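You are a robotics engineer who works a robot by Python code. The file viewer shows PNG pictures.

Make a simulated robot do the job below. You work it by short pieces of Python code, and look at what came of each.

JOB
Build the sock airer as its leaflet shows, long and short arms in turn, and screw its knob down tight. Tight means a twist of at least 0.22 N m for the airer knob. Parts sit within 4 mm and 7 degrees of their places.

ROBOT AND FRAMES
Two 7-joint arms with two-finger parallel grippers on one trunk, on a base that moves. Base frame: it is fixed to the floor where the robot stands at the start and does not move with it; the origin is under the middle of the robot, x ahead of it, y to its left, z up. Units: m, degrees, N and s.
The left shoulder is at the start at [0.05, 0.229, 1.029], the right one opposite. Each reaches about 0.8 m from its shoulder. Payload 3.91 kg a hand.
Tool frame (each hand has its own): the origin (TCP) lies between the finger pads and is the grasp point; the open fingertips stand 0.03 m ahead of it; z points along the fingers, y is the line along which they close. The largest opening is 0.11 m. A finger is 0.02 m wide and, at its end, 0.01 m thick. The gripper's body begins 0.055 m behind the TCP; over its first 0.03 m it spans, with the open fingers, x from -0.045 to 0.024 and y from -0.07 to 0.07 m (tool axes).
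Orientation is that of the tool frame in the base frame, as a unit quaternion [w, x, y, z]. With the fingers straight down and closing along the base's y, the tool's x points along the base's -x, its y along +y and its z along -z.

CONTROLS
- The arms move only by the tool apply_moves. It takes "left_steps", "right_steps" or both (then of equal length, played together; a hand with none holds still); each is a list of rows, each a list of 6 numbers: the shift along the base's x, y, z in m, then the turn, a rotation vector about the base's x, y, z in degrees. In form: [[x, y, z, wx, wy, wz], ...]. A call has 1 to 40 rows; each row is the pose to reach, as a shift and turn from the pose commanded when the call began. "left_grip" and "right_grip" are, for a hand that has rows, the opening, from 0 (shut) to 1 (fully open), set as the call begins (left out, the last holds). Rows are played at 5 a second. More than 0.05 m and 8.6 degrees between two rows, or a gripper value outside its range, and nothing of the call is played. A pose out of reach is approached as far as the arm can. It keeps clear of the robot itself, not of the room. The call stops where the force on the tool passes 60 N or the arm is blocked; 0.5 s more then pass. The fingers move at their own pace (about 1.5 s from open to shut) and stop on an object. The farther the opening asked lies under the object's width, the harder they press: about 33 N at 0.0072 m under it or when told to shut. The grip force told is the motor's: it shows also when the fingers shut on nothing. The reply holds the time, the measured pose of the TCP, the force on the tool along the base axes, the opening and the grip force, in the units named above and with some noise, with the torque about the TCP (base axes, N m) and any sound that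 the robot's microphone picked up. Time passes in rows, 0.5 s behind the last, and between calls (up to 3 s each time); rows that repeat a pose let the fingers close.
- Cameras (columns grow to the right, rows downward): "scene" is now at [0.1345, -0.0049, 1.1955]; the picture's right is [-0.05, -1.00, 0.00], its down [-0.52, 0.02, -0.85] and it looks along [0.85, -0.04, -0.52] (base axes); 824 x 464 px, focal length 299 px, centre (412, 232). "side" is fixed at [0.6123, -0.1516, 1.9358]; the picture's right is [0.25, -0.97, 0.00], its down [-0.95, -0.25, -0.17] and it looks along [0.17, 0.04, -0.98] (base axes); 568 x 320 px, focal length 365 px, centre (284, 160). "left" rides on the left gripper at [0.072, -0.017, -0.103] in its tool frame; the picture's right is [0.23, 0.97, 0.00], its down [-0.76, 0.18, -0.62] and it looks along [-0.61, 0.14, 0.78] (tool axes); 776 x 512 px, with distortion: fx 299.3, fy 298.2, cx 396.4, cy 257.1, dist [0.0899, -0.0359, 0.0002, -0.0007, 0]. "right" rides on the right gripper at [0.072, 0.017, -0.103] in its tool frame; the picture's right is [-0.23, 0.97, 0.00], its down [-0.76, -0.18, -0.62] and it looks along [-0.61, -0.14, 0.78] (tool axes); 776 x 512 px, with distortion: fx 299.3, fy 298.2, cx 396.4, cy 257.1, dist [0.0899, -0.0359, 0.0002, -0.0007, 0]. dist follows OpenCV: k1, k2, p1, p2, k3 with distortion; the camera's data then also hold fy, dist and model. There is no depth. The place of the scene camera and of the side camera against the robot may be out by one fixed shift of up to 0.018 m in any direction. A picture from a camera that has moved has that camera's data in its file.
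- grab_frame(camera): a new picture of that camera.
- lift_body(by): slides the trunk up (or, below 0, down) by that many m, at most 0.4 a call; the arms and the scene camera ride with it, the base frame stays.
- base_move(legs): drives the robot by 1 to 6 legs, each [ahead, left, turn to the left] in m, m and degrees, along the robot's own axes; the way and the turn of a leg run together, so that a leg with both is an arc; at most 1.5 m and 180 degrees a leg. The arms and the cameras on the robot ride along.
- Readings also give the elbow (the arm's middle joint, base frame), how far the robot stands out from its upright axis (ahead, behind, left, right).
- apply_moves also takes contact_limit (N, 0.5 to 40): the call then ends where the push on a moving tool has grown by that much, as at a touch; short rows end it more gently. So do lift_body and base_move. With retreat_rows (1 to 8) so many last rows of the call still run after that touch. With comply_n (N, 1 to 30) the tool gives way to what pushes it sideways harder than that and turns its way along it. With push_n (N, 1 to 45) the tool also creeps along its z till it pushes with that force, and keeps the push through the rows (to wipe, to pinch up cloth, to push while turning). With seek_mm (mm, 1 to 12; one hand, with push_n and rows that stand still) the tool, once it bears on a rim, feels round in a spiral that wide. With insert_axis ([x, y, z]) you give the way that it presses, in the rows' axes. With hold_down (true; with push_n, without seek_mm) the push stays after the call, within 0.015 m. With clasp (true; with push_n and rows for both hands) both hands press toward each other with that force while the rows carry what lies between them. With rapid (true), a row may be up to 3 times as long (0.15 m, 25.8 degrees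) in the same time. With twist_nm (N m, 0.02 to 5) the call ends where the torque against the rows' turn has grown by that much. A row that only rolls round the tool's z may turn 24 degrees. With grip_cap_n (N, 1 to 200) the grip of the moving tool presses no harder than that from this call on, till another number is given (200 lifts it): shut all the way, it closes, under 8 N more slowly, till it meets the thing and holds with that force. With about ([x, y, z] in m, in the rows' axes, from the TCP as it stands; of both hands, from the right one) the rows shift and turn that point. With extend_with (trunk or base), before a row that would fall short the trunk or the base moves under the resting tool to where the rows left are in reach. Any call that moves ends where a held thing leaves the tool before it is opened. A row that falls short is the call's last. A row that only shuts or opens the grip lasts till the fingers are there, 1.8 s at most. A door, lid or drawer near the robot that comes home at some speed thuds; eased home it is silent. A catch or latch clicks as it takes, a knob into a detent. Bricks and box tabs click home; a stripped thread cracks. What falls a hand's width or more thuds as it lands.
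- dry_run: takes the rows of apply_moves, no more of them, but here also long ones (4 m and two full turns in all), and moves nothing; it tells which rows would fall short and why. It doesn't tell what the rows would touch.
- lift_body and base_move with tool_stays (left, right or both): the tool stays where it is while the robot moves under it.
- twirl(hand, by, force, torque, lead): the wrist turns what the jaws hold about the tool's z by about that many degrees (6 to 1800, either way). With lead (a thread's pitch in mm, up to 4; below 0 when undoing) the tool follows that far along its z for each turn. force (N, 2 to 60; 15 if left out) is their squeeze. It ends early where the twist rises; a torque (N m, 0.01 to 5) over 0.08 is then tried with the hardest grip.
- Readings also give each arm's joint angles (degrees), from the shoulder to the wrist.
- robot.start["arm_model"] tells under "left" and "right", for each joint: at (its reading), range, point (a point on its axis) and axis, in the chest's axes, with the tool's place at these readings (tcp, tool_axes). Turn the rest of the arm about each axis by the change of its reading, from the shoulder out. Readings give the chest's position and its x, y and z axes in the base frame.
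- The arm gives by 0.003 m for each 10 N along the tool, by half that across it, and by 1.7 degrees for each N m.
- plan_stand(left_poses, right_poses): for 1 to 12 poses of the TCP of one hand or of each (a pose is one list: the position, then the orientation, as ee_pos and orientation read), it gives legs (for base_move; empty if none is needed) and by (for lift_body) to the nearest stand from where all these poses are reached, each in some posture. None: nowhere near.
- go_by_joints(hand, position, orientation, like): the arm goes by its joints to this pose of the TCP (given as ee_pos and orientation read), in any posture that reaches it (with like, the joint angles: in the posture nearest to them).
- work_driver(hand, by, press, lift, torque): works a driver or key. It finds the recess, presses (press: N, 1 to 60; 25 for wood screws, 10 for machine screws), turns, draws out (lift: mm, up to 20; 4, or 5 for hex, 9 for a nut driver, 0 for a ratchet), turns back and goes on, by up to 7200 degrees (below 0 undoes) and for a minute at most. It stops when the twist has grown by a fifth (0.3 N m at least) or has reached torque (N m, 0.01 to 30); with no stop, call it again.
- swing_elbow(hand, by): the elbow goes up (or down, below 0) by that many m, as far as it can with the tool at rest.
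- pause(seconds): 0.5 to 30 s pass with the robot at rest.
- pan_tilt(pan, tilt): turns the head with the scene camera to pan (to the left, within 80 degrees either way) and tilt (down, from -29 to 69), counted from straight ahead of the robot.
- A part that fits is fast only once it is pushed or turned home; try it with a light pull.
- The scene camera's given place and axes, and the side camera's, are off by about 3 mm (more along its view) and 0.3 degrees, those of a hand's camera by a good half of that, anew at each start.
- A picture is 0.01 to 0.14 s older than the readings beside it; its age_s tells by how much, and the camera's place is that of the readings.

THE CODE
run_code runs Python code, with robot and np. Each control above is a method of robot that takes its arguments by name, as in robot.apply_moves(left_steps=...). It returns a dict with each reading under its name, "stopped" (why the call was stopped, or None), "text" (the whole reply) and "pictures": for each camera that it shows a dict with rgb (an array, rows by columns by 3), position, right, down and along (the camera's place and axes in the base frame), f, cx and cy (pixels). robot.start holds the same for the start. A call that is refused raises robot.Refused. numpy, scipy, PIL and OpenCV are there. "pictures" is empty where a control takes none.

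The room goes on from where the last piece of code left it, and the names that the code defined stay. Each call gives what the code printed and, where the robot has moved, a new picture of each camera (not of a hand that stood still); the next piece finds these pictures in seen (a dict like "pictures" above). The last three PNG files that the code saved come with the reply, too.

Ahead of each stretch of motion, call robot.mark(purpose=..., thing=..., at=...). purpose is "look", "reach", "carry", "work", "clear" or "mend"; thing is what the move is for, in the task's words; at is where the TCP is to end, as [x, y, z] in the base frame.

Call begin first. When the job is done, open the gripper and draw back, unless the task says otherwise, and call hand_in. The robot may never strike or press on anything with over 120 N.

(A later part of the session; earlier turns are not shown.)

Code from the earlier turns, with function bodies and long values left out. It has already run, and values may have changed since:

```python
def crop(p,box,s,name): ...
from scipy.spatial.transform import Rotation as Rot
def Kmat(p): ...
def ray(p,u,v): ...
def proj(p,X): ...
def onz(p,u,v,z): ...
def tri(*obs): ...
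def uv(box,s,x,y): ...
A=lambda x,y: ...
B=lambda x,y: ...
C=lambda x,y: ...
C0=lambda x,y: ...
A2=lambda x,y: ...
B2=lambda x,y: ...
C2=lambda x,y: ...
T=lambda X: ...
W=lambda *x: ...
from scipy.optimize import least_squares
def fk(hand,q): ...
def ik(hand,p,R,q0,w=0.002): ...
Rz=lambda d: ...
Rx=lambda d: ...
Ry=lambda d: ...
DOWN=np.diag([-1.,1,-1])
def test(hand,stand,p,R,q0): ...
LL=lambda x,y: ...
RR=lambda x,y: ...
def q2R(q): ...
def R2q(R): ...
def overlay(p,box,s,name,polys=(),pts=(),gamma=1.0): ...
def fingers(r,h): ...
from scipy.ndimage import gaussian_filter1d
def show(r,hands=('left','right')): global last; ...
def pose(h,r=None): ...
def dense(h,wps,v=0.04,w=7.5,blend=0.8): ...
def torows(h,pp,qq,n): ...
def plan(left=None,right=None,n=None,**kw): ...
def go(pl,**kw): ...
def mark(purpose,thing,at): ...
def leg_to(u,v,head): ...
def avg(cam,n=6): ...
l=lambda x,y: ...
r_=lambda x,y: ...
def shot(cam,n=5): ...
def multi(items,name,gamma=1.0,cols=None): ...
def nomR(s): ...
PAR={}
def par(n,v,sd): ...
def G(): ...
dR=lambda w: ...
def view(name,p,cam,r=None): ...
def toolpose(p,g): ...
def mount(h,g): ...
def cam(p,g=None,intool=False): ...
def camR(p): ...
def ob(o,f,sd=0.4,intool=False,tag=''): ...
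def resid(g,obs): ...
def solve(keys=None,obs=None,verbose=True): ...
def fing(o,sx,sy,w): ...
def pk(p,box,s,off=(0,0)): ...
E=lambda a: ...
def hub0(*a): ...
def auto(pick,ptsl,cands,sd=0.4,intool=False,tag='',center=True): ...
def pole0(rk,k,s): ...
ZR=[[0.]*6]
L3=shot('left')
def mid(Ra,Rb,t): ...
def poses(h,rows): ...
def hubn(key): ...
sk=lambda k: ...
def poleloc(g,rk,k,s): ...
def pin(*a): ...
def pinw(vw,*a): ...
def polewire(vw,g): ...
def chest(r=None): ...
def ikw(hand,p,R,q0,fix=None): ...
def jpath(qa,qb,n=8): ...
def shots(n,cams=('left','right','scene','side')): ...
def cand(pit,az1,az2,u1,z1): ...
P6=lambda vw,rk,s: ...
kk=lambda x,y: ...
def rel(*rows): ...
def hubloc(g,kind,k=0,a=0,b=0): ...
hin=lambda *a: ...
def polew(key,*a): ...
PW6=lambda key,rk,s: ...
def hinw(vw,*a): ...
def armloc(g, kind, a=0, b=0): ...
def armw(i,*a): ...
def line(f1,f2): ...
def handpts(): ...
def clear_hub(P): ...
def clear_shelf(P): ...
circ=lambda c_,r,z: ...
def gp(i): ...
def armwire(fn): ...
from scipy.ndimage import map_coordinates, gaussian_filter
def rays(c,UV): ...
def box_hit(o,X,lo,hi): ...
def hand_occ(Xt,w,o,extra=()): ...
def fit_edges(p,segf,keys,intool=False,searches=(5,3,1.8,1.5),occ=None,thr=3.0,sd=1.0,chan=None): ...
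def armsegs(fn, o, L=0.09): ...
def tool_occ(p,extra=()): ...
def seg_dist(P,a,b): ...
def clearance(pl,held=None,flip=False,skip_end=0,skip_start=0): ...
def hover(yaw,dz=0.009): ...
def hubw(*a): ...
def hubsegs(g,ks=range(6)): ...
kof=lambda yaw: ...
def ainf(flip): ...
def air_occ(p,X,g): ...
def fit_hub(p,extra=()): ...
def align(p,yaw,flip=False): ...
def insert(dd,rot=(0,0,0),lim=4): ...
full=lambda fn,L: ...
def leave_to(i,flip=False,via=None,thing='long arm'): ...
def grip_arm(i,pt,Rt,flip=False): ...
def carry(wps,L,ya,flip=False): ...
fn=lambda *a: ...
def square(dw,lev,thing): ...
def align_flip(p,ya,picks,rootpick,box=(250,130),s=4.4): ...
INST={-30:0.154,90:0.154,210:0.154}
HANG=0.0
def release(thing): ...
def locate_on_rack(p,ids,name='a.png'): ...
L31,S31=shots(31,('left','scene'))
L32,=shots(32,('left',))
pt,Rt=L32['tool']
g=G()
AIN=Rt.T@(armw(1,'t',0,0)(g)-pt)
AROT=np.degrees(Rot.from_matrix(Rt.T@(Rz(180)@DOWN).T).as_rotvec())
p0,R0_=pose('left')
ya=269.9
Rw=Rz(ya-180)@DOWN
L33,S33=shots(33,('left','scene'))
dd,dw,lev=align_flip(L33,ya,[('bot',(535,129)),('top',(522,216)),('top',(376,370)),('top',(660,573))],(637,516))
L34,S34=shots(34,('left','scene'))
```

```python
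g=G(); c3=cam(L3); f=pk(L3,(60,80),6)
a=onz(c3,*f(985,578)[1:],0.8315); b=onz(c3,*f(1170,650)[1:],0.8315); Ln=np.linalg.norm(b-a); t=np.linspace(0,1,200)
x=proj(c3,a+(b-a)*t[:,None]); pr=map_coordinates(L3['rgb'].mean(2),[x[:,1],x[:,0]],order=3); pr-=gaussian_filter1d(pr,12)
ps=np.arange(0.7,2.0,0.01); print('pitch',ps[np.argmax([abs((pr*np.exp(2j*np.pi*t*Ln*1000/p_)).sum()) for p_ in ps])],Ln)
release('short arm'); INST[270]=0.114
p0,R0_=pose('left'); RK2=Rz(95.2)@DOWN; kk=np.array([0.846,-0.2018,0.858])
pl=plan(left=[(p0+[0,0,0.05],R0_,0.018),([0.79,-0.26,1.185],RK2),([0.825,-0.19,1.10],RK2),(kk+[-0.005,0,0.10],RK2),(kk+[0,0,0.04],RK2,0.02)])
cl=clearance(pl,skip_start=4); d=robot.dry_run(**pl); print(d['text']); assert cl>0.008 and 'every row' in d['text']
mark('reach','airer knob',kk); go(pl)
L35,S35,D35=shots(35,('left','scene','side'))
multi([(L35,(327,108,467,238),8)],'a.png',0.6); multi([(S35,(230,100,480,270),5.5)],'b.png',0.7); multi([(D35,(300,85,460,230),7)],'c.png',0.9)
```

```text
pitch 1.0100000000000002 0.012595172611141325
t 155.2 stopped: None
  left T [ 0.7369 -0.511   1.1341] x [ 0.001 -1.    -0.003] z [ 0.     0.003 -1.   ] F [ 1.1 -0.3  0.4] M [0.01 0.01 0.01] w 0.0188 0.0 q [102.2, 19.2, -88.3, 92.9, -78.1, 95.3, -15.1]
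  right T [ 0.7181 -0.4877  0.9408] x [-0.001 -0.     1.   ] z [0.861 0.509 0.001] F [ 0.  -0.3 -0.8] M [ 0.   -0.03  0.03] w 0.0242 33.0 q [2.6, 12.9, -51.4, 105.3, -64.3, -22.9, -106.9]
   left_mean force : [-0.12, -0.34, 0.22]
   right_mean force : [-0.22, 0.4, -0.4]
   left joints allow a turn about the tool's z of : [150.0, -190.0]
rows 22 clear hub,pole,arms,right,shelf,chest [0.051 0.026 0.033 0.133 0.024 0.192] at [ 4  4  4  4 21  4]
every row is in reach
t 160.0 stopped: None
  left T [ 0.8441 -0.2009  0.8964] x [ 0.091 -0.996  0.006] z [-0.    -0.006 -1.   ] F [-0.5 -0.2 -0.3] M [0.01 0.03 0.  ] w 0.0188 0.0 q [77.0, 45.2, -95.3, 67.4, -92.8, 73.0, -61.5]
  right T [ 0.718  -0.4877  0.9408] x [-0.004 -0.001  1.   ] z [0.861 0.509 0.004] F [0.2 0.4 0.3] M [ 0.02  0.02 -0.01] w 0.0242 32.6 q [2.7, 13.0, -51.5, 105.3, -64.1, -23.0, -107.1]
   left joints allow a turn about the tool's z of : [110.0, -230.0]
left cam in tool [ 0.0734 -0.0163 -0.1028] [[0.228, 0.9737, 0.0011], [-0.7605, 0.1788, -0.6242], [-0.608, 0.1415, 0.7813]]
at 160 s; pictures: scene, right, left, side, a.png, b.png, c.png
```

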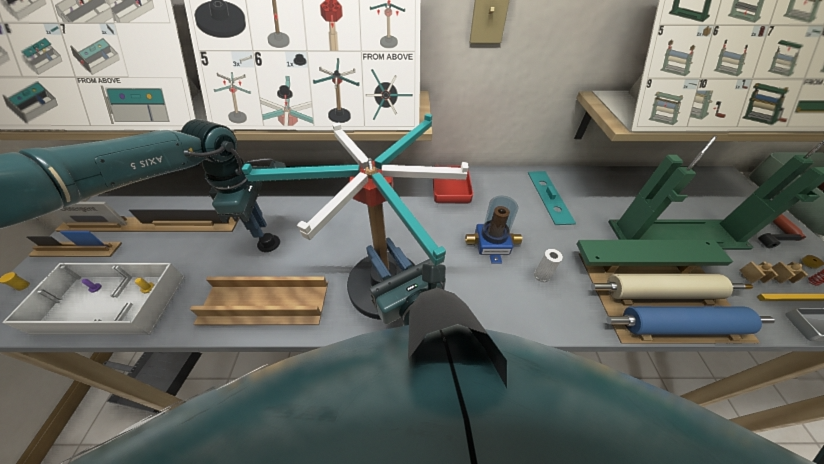

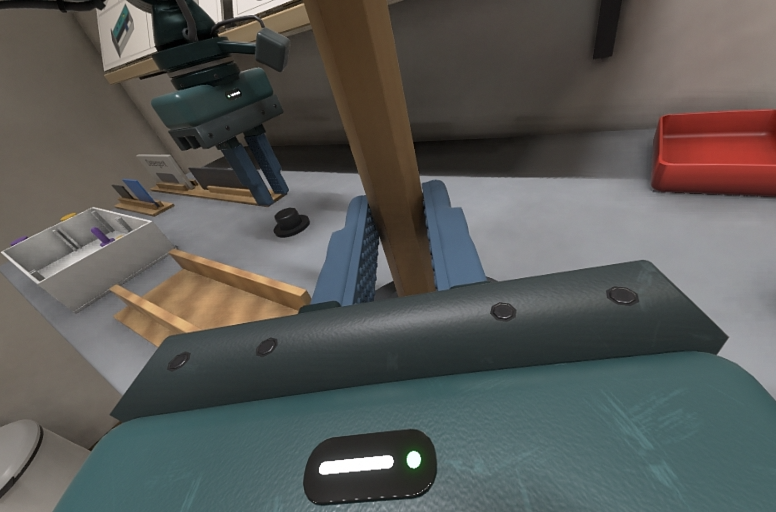

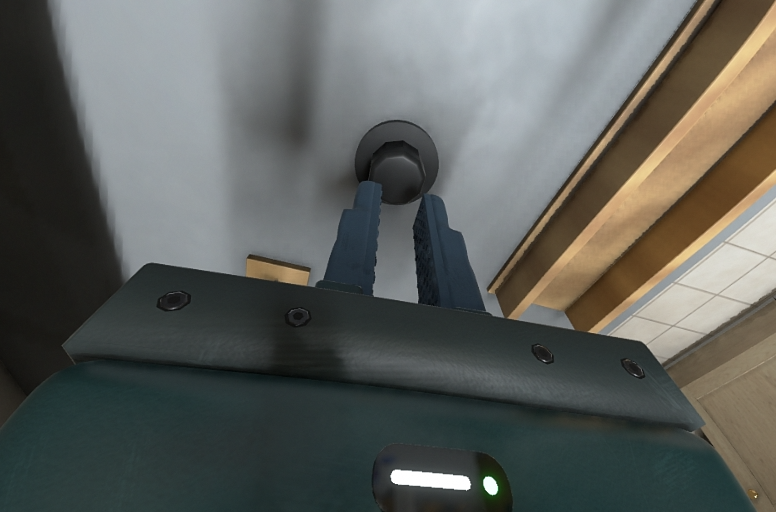

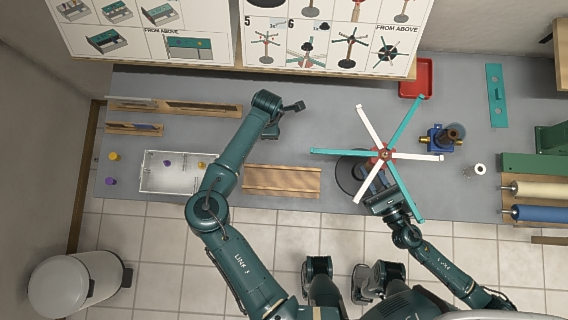

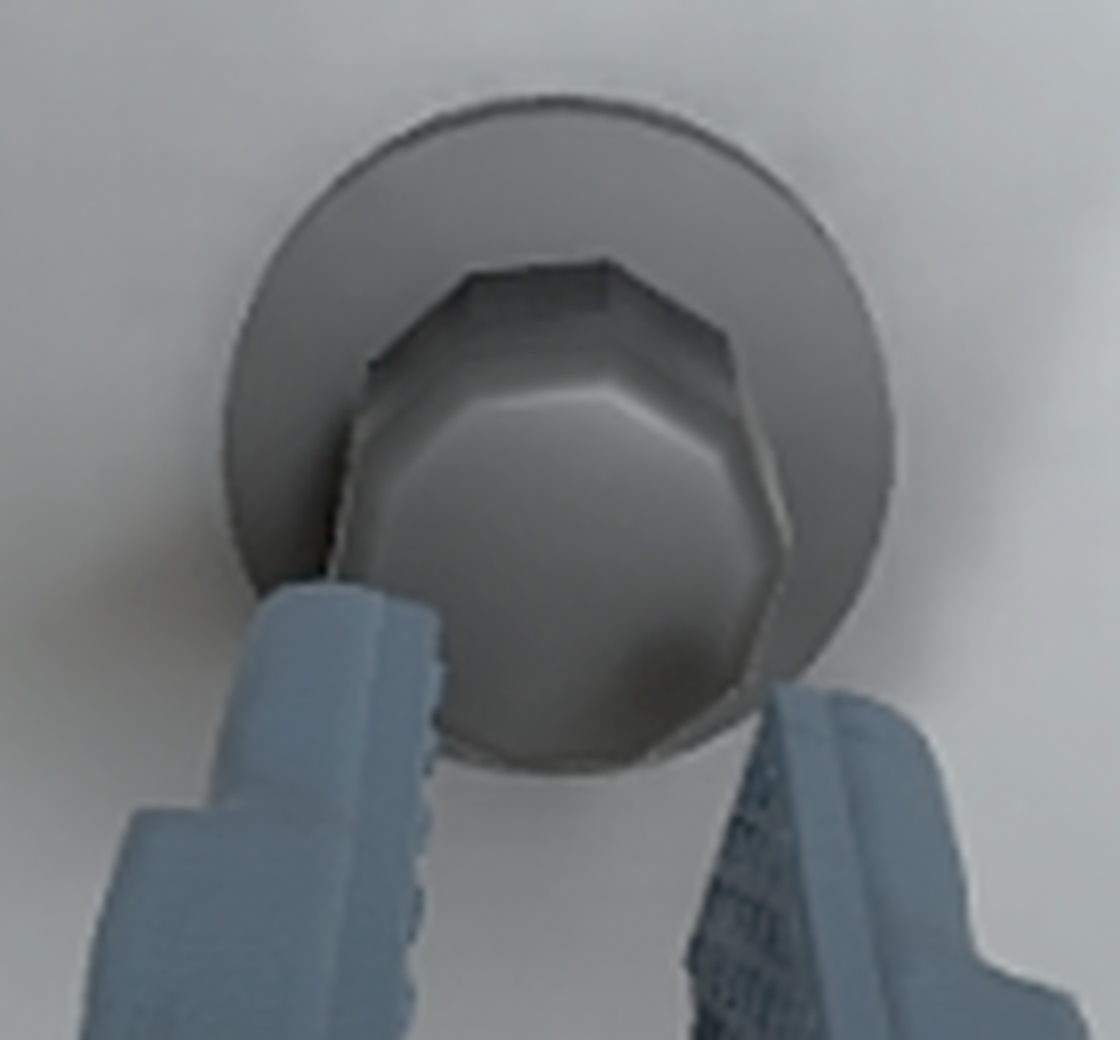

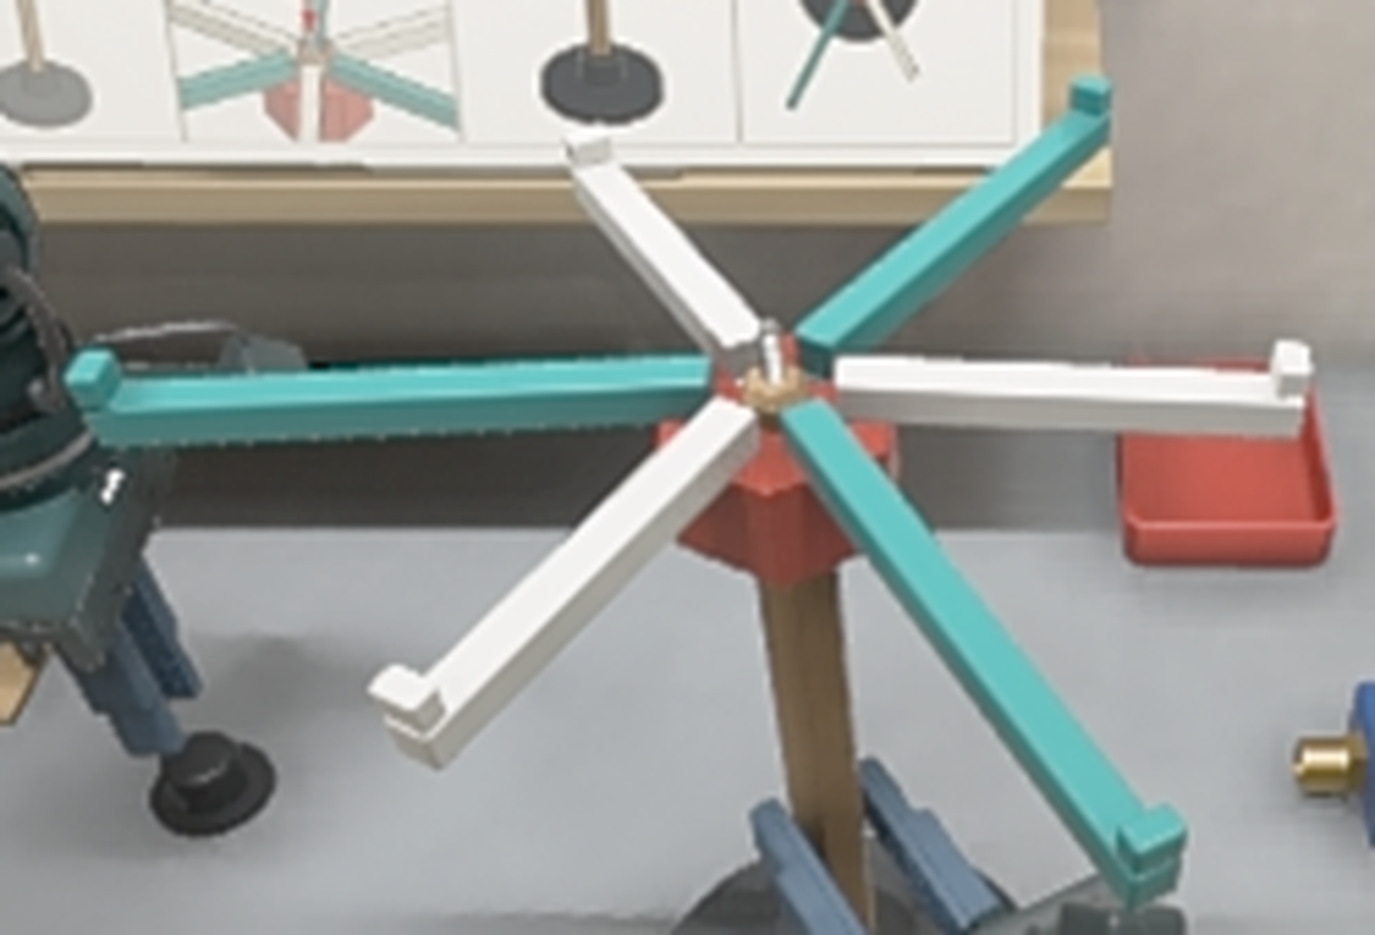

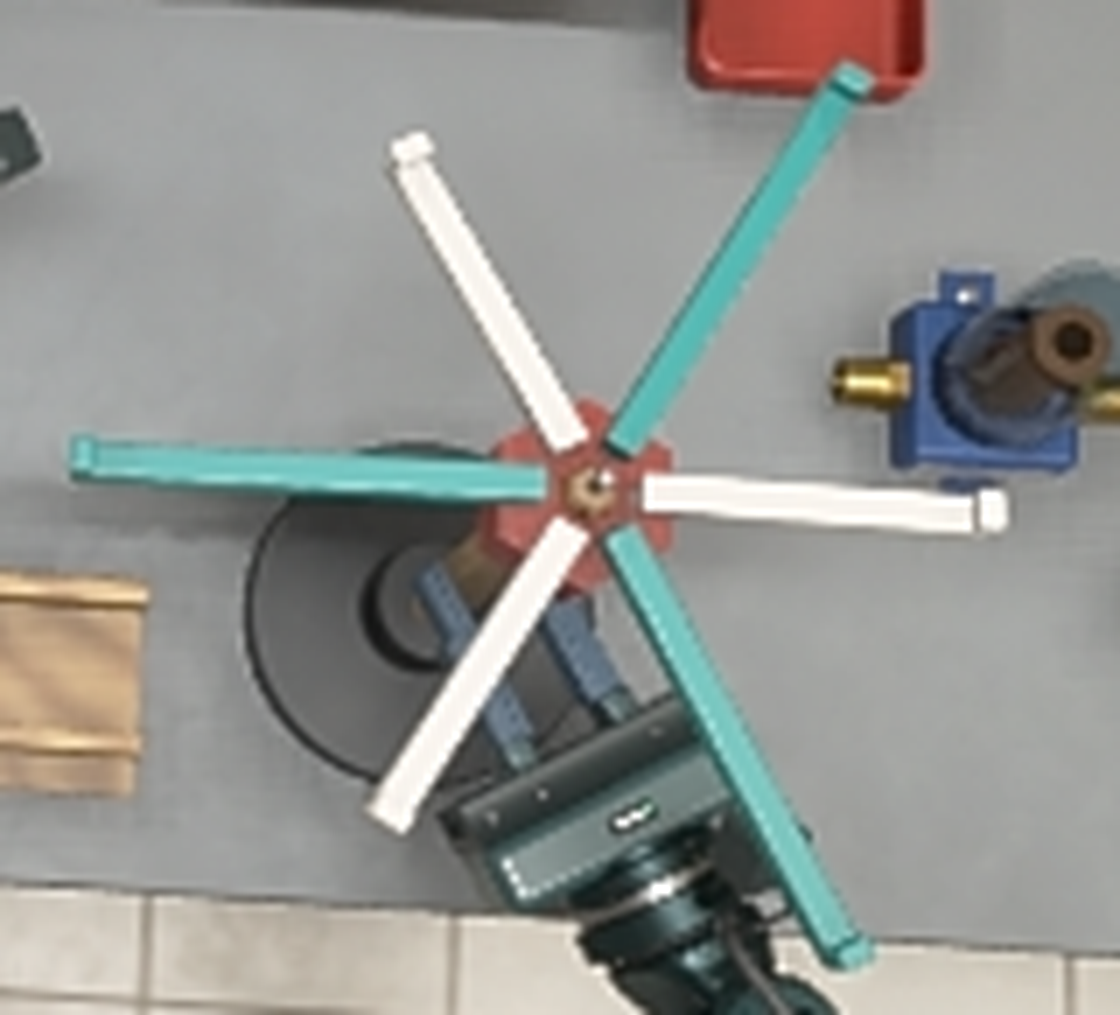

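```python
f=pk(L35,(327,108),8); c35=cam(L35)
vq=[(369,365),(471,271),(609,256),(728,335)]; fq=[(222,445),(896,452),(565,776),(556,110),(324,198),(800,215)]
for z in (0.822,0.8235,0.825):
    vs=np.array([onz(c35,*f(*q)[1:],z) for q in vq])[:,:2]; fl=np.array([onz(c35,*f(*q)[1:],z) for q in fq])[:,:2]
    s=least_squares(lambda x:np.linalg.norm(fl-x[:2],axis=1)-x[2],[0.846,-0.2,0.025]); d_=vs-s.x[:2]
    print(z,s.x,s.fun*1000,np.linalg.norm(d_,axis=1),np.degrees(np.arctan2(d_[:,1],d_[:,0]))%36)
print(L35['tool'][0])
```

```text
0.822 [ 0.8452 -0.2034  0.0253] [-0.1644  0.0788  0.0365  0.0107  0.2045 -0.1661] [0.016  0.016  0.0162 0.0161] [23.7291 22.9686 23.2778 22.0857]
0.8235 [ 0.8454 -0.204   0.0251] [-0.163   0.0781  0.0362  0.0106  0.2027 -0.1647] [0.0159 0.0159 0.0161 0.0159] [23.7291 22.9686 23.2778 22.0857]
0.825 [ 0.8456 -0.2045  0.0249] [-0.1616  0.0774  0.0359  0.0105  0.201  -0.1633] [0.0157 0.0157 0.0159 0.0158] [23.7291 22.9686 23.2778 22.0857]
[ 0.8438 -0.2013  0.8965]
at 160 s; pictures: none, as the robot has not moved
```

```python
p0,R0_=pose('left'); tgt=p0+[0.0012,-0.0027,-0.038]
mark('reach','airer knob',tgt)
go(plan(left=[(tgt,RK2,0.007)],blend=0.5),left_grip=0.42)
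go(dict(left_steps=ZR),left_grip=0)
L36,=shots(36,('left',)); multi([(L36,(327,130,477,270),7.5)],'a.png',0.5)
```

```text
t 161.9 stopped: None
  left T [ 0.8455 -0.2044  0.8592] x [ 0.091 -0.996 -0.004] z [ 0.002  0.004 -1.   ] F [ 0.4  0.2 -0.3] M [-0.03  0.02  0.02] w 0.0463 0.1 q [73.2, 42.2, -95.9, 62.9, -93.7, 69.3, -62.4]
  right T [ 0.718  -0.4877  0.9408] x [-0.004 -0.001  1.   ] z [0.859 0.511 0.004] F [-0.6  0.1  0.1] M [0.04 0.   0.  ] w 0.0242 33.5 q [2.7, 13.0, -51.5, 105.3, -64.1, -23.0, -107.0]
   left joints allow a turn about the tool's z of : [110.0, -230.0]
t 162.7 stopped: None
  left T [ 0.8455 -0.2047  0.8594] x [ 0.091 -0.996 -0.004] z [ 0.002  0.004 -1.   ] F [ 0.   0.1 -0.4] M [ 0.01 -0.03  0.  ] w 0.031 32.6 q [73.3, 42.2, -95.9, 63.0, -93.8, 69.3, -62.4]
  right T [ 0.718  -0.4877  0.9408] x [-0.001 -0.     1.   ] z [0.861 0.509 0.001] F [-0.1 -0.2  0.4] M [ 0.01 -0.   -0.01] w 0.0242 32.6 q [2.7, 13.0, -51.5, 105.3, -64.1, -23.0, -107.1]
   left_mean force : [0.3, -0.39, 0.1]
   right_mean force : [-0.18, 0.04, 0.2]
   left joints allow a turn about the tool's z of : [110.0, -230.0]
left cam in tool [ 0.0724 -0.0161 -0.1029] [[0.2262, 0.9741, -0.0018], [-0.7613, 0.1757, -0.6242], [-0.6077, 0.1426, 0.7813]]
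at 163 s; pictures: scene, right, left, side, a.png
```

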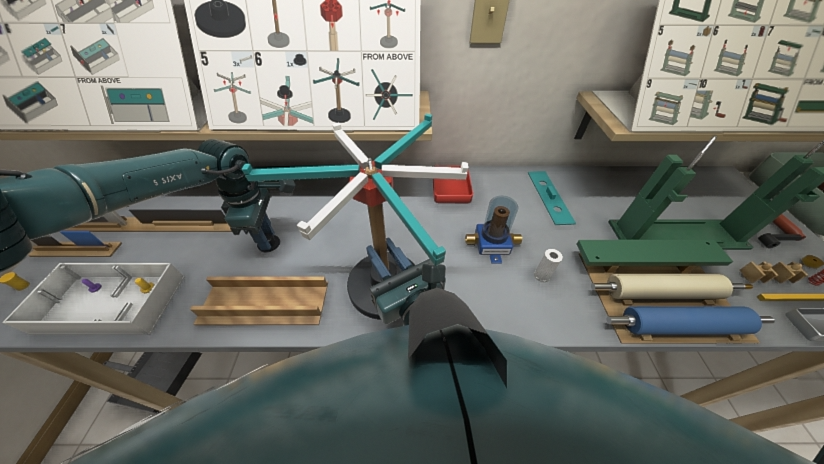

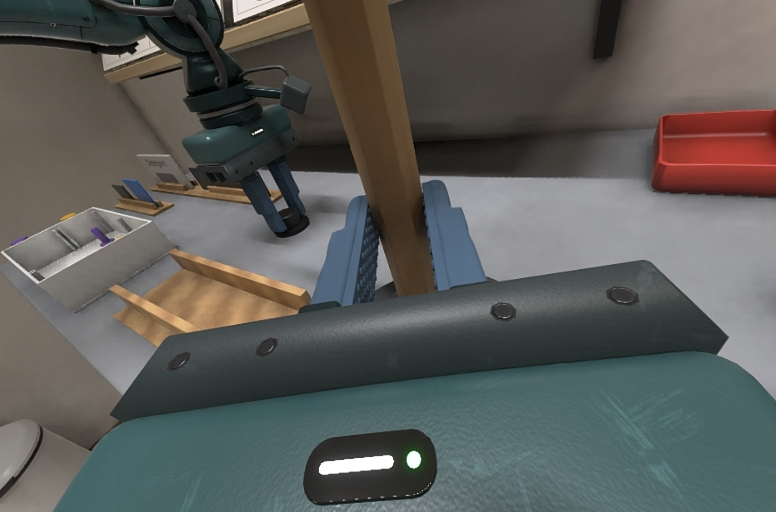

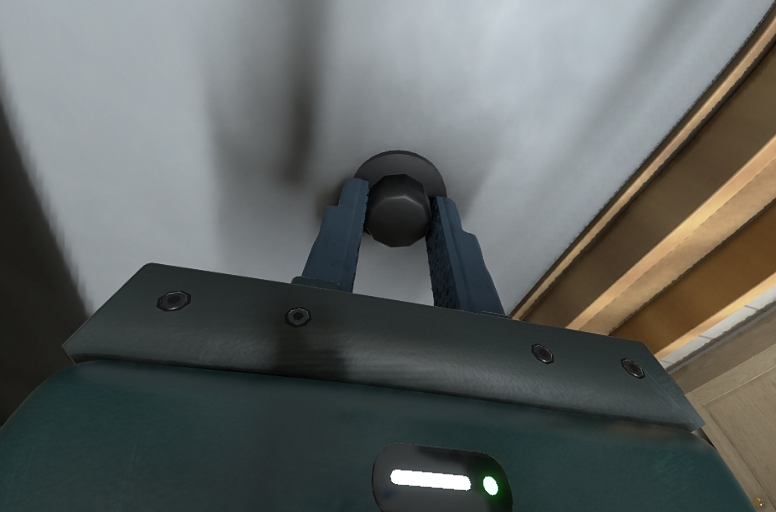

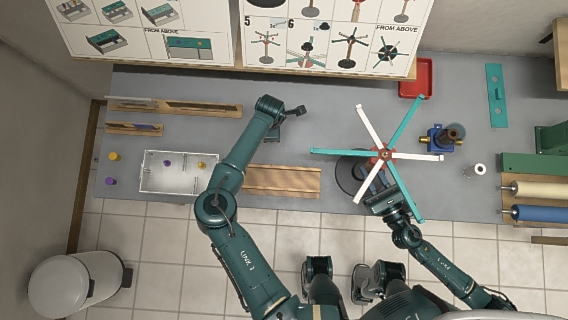

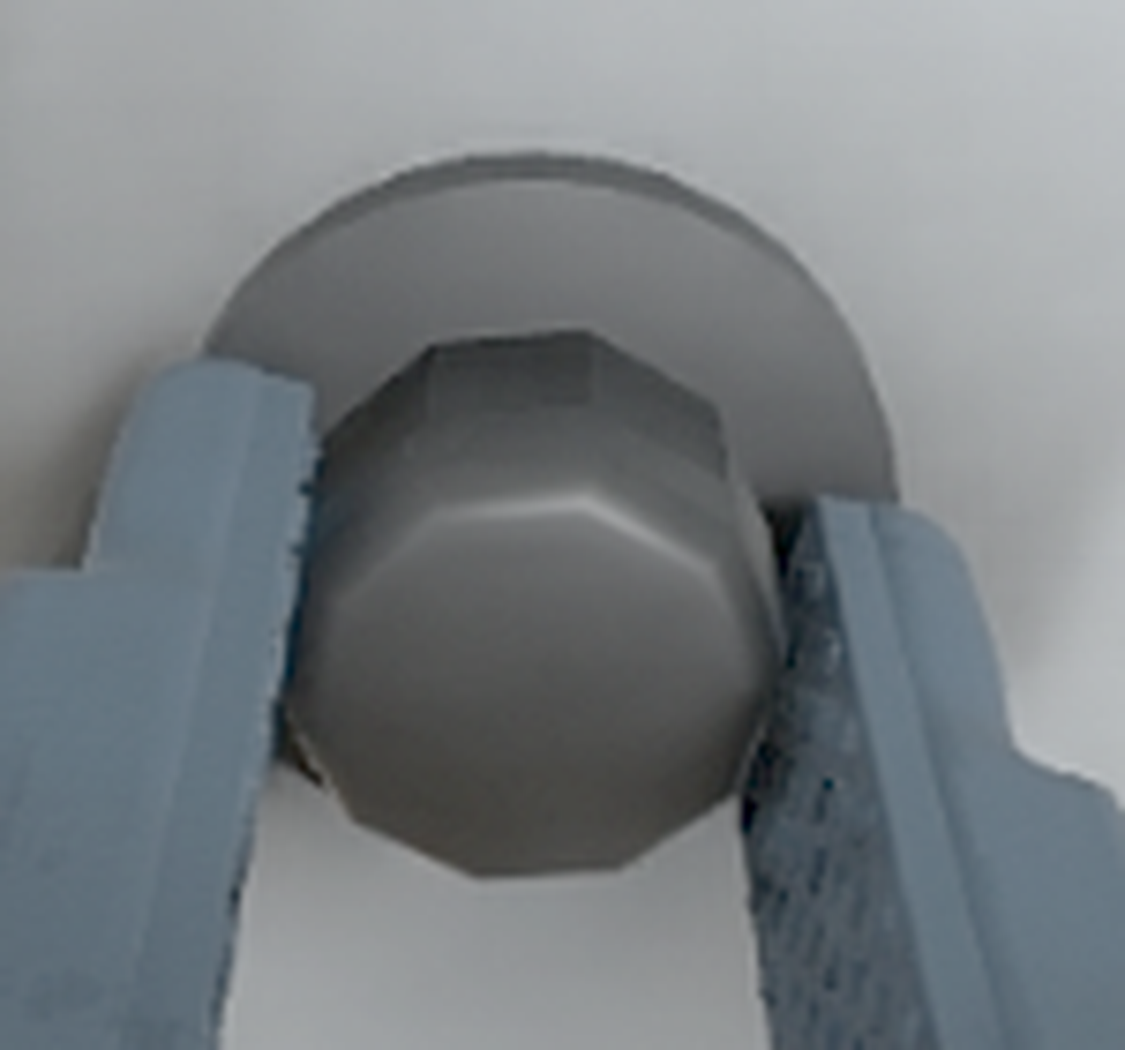

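```python
f=pk(L36,(327,130),7.5); ct=cam(L36,intool=True)
for z in (0.034,0.035,0.036):
    vs=np.array([onz(ct,*f(*q)[1:],z) for q in [(434,344),(587,328),(718,405)]])[:,:2]
    fl=np.array([onz(ct,*f(*q)[1:],z) for q in [(535,179),(898,490),(212,347),(760,258),(330,232)]])[:,:2]
    s=least_squares(lambda x:np.r_[np.linalg.norm(fl-x,axis=1)-0.025,np.linalg.norm(vs-x,axis=1)-0.01585],[0,0]); print(z,s.x,s.fun*1000)
HUB=np.array([0.7353,-0.4775,1.1012])
p0,R0_=pose('left'); Rw=Rz(240)@DOWN; hk=np.array([*HUB[:2],1.172])
pl=plan(left=[(p0+[0,0,0.03],R0_,0.012),([0.835,-0.195,1.0],Rz(100)@DOWN),([0.805,-0.215,1.185],Rz(140)@DOWN),(hk+[0.003,0.012,0.022],Rw),(hk,Rw,0.012)],w=8.2)
cl=clearance(pl); d=robot.dry_run(**pl); print(d['text']); assert cl>0.008 and 'every row' in d['text']
mark('carry','airer knob',hk-[0,0,0.01]); go(pl)
L37,S37=shots(37,('left','scene'))
multi([(L37,(310,95,490,270),6)],'a.png',0.6); multi([(S37,(335,130,405,205),14)],'b.png',0.6)
```

```text
0.034 [-0.0006 -0.0002] [ 0.0246 -0.2699 -0.2846 -0.3588 -0.0228  0.0511  0.3086  0.2388]
0.035 [-0.0009 -0.0001] [ 0.0233 -0.1535 -0.1836 -0.3477  0.0159  0.0097  0.2398  0.2111]
0.036 [-0.0012 -0.    ] [ 0.0221 -0.036  -0.0815 -0.3364  0.0551 -0.031   0.1708  0.1841]
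rows 28 clear hub,pole,arms,right,shelf,chest [0.04  0.022 0.024 0.127 0.026 0.174] at [27 27 27 27  3 27]
every row is in reach
t 168.7 stopped: None
  left T [ 0.7362 -0.4778  1.1732] x [ 0.499  0.867 -0.001] z [ 0.007 -0.006 -1.   ] F [-0.3  0.5 -0.8] M [-0.03  0.01 -0.01] w 0.031 33.1 q [110.8, 24.5, -92.3, 94.6, -70.9, 94.4, 130.9]
  right T [ 0.7182 -0.4876  0.9408] x [-0.003 -0.     1.   ] z [0.859 0.512 0.003] F [-0.8  0.8 -0.2] M [ 0.03 -0.01 -0.01] w 0.0242 33.0 q [2.6, 12.9, -51.4, 105.2, -64.4, -22.8, -106.9]
   left joints allow a turn about the tool's z of : [300.0, -40.0]
left cam in tool [ 0.0728 -0.0181 -0.1037] [[0.2274, 0.9738, 0.0007], [-0.7617, 0.1783, -0.6229], [-0.6067, 0.1411, 0.7823]]
at 169 s; pictures: scene, right, left, side, a.png, b.png
```

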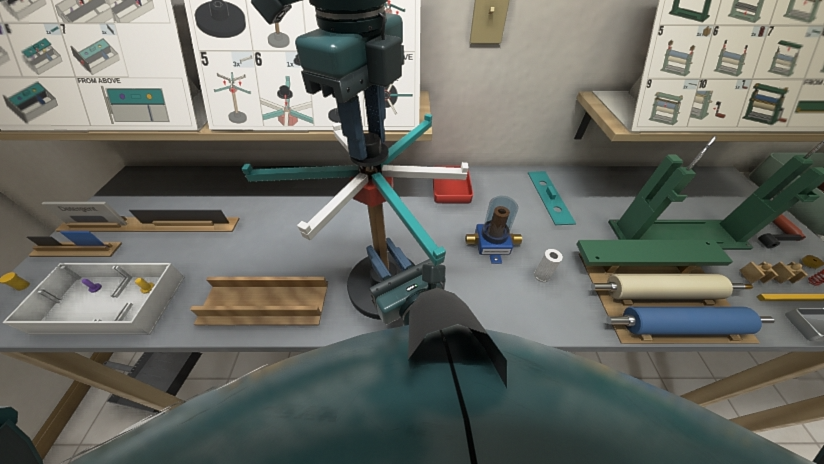

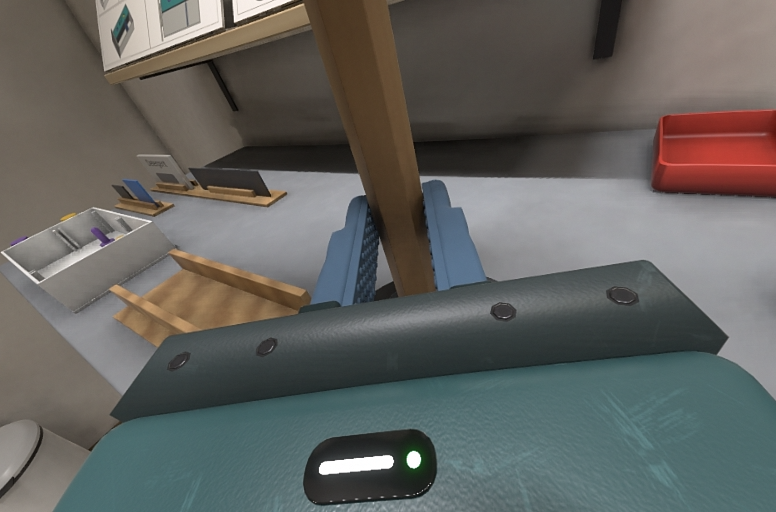

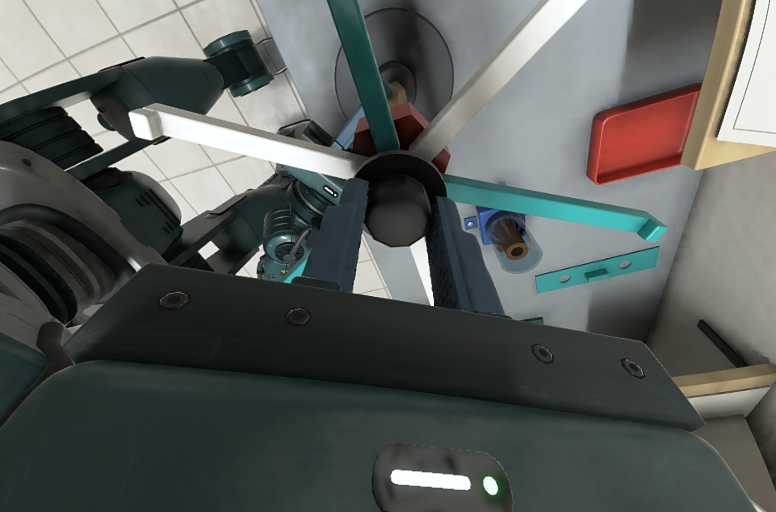

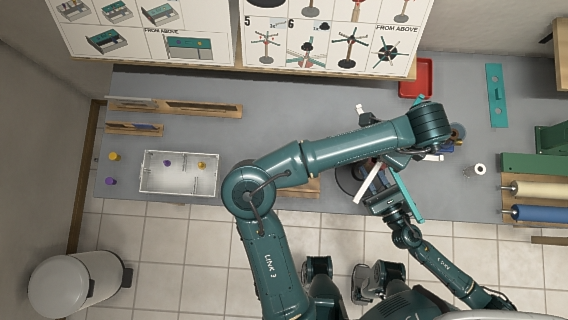

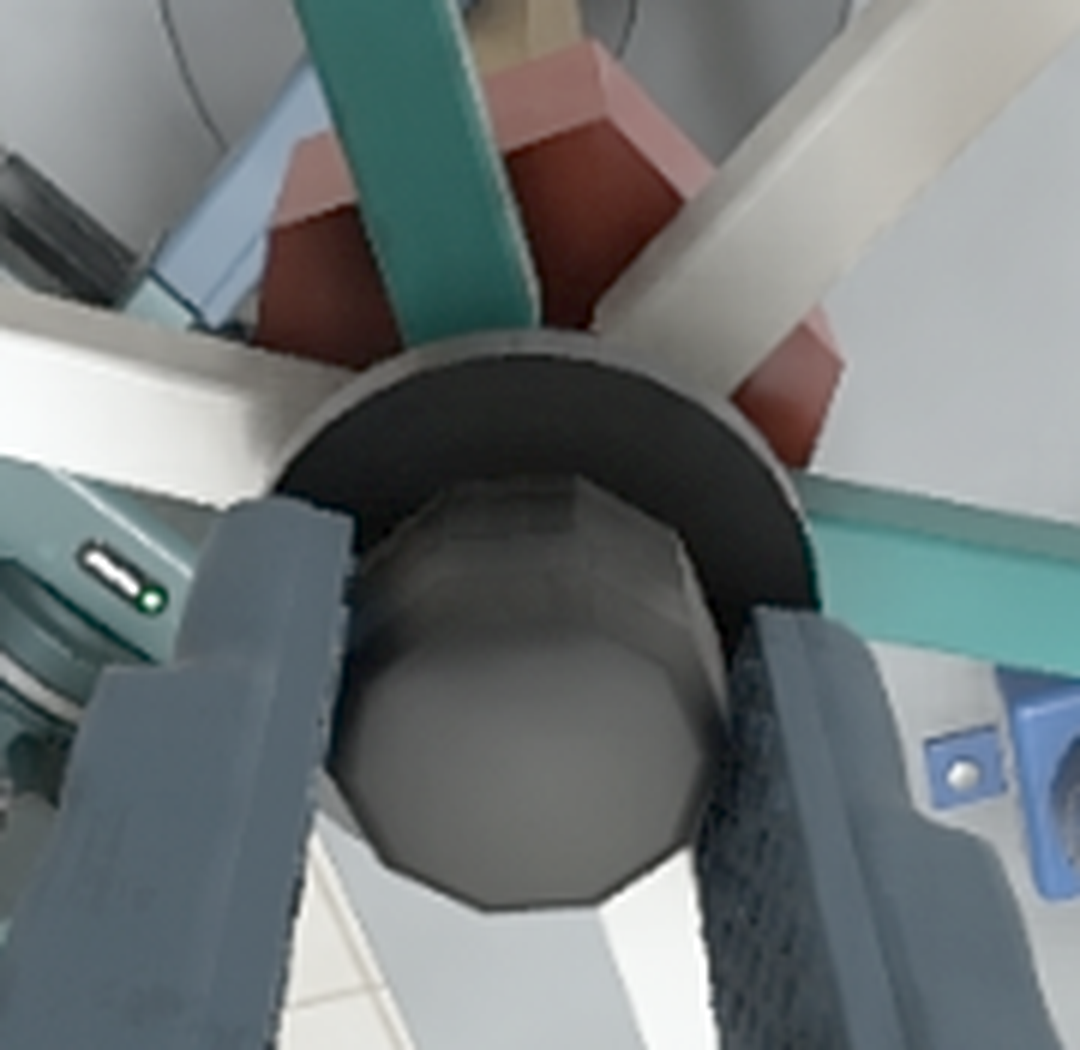

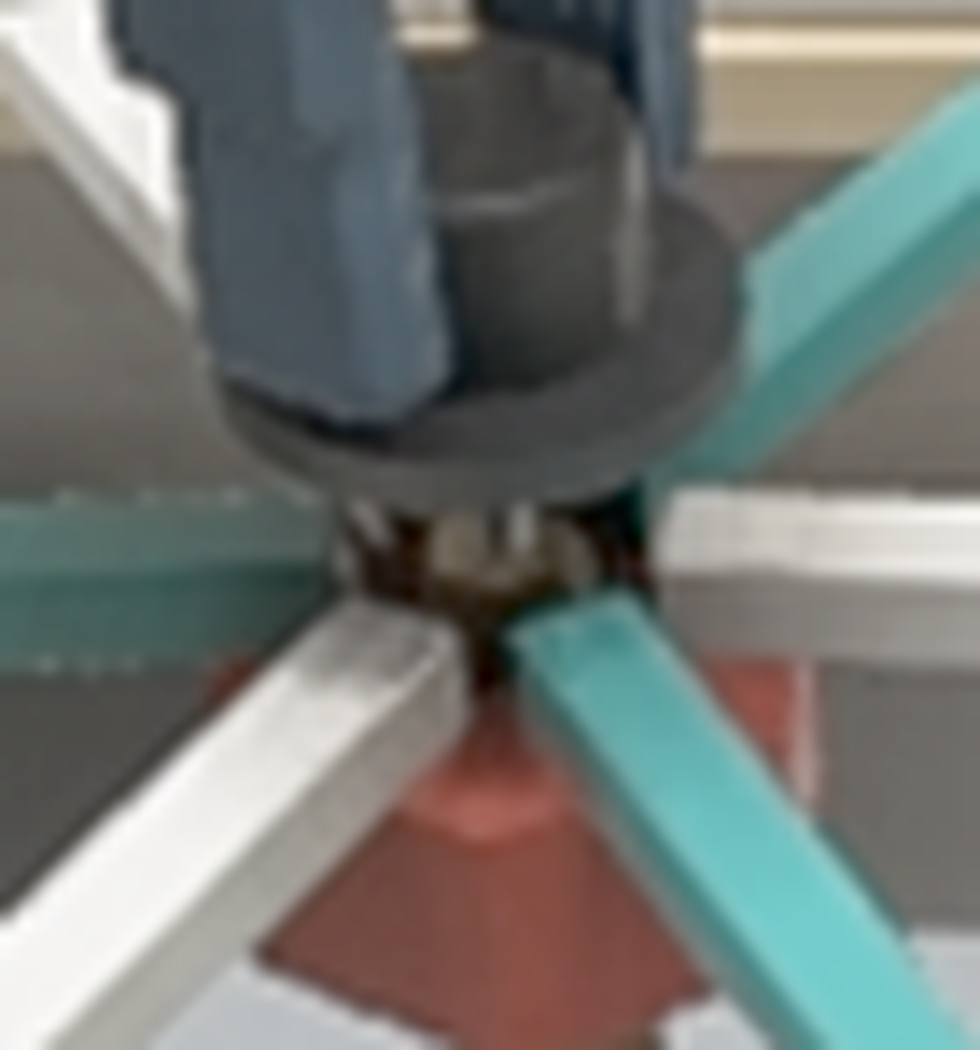

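```python
import inspect
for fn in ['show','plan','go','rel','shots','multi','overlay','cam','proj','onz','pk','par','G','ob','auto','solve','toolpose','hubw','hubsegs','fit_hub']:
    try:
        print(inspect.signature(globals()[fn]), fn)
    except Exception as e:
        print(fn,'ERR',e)
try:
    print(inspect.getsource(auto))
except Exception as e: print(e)
print(HUB,HANG)
print(pose('left'))
multi([(L37,(250,60,560,330),3),(S37,(330,150,500,300),5)],'m1.png',1.0)
```

```text
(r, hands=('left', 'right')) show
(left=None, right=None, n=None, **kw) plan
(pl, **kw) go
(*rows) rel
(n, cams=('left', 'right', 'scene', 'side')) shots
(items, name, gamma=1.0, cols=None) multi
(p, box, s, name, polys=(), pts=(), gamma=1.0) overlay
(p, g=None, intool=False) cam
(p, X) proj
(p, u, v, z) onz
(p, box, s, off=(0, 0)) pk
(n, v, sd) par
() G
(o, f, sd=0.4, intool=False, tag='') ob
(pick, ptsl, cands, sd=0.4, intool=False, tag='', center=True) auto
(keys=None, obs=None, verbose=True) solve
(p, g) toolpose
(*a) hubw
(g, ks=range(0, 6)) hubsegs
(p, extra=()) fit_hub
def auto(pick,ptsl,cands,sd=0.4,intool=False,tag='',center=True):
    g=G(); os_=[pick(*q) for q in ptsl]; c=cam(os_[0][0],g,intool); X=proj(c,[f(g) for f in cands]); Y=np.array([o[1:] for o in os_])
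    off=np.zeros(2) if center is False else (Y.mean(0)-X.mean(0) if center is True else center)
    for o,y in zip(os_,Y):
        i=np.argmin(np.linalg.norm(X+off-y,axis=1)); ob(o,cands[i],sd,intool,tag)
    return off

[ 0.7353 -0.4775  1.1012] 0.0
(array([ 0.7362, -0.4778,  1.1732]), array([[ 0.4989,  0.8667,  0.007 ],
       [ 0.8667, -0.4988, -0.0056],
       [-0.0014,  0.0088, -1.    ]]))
at 169 s; pictures: m1.png
```

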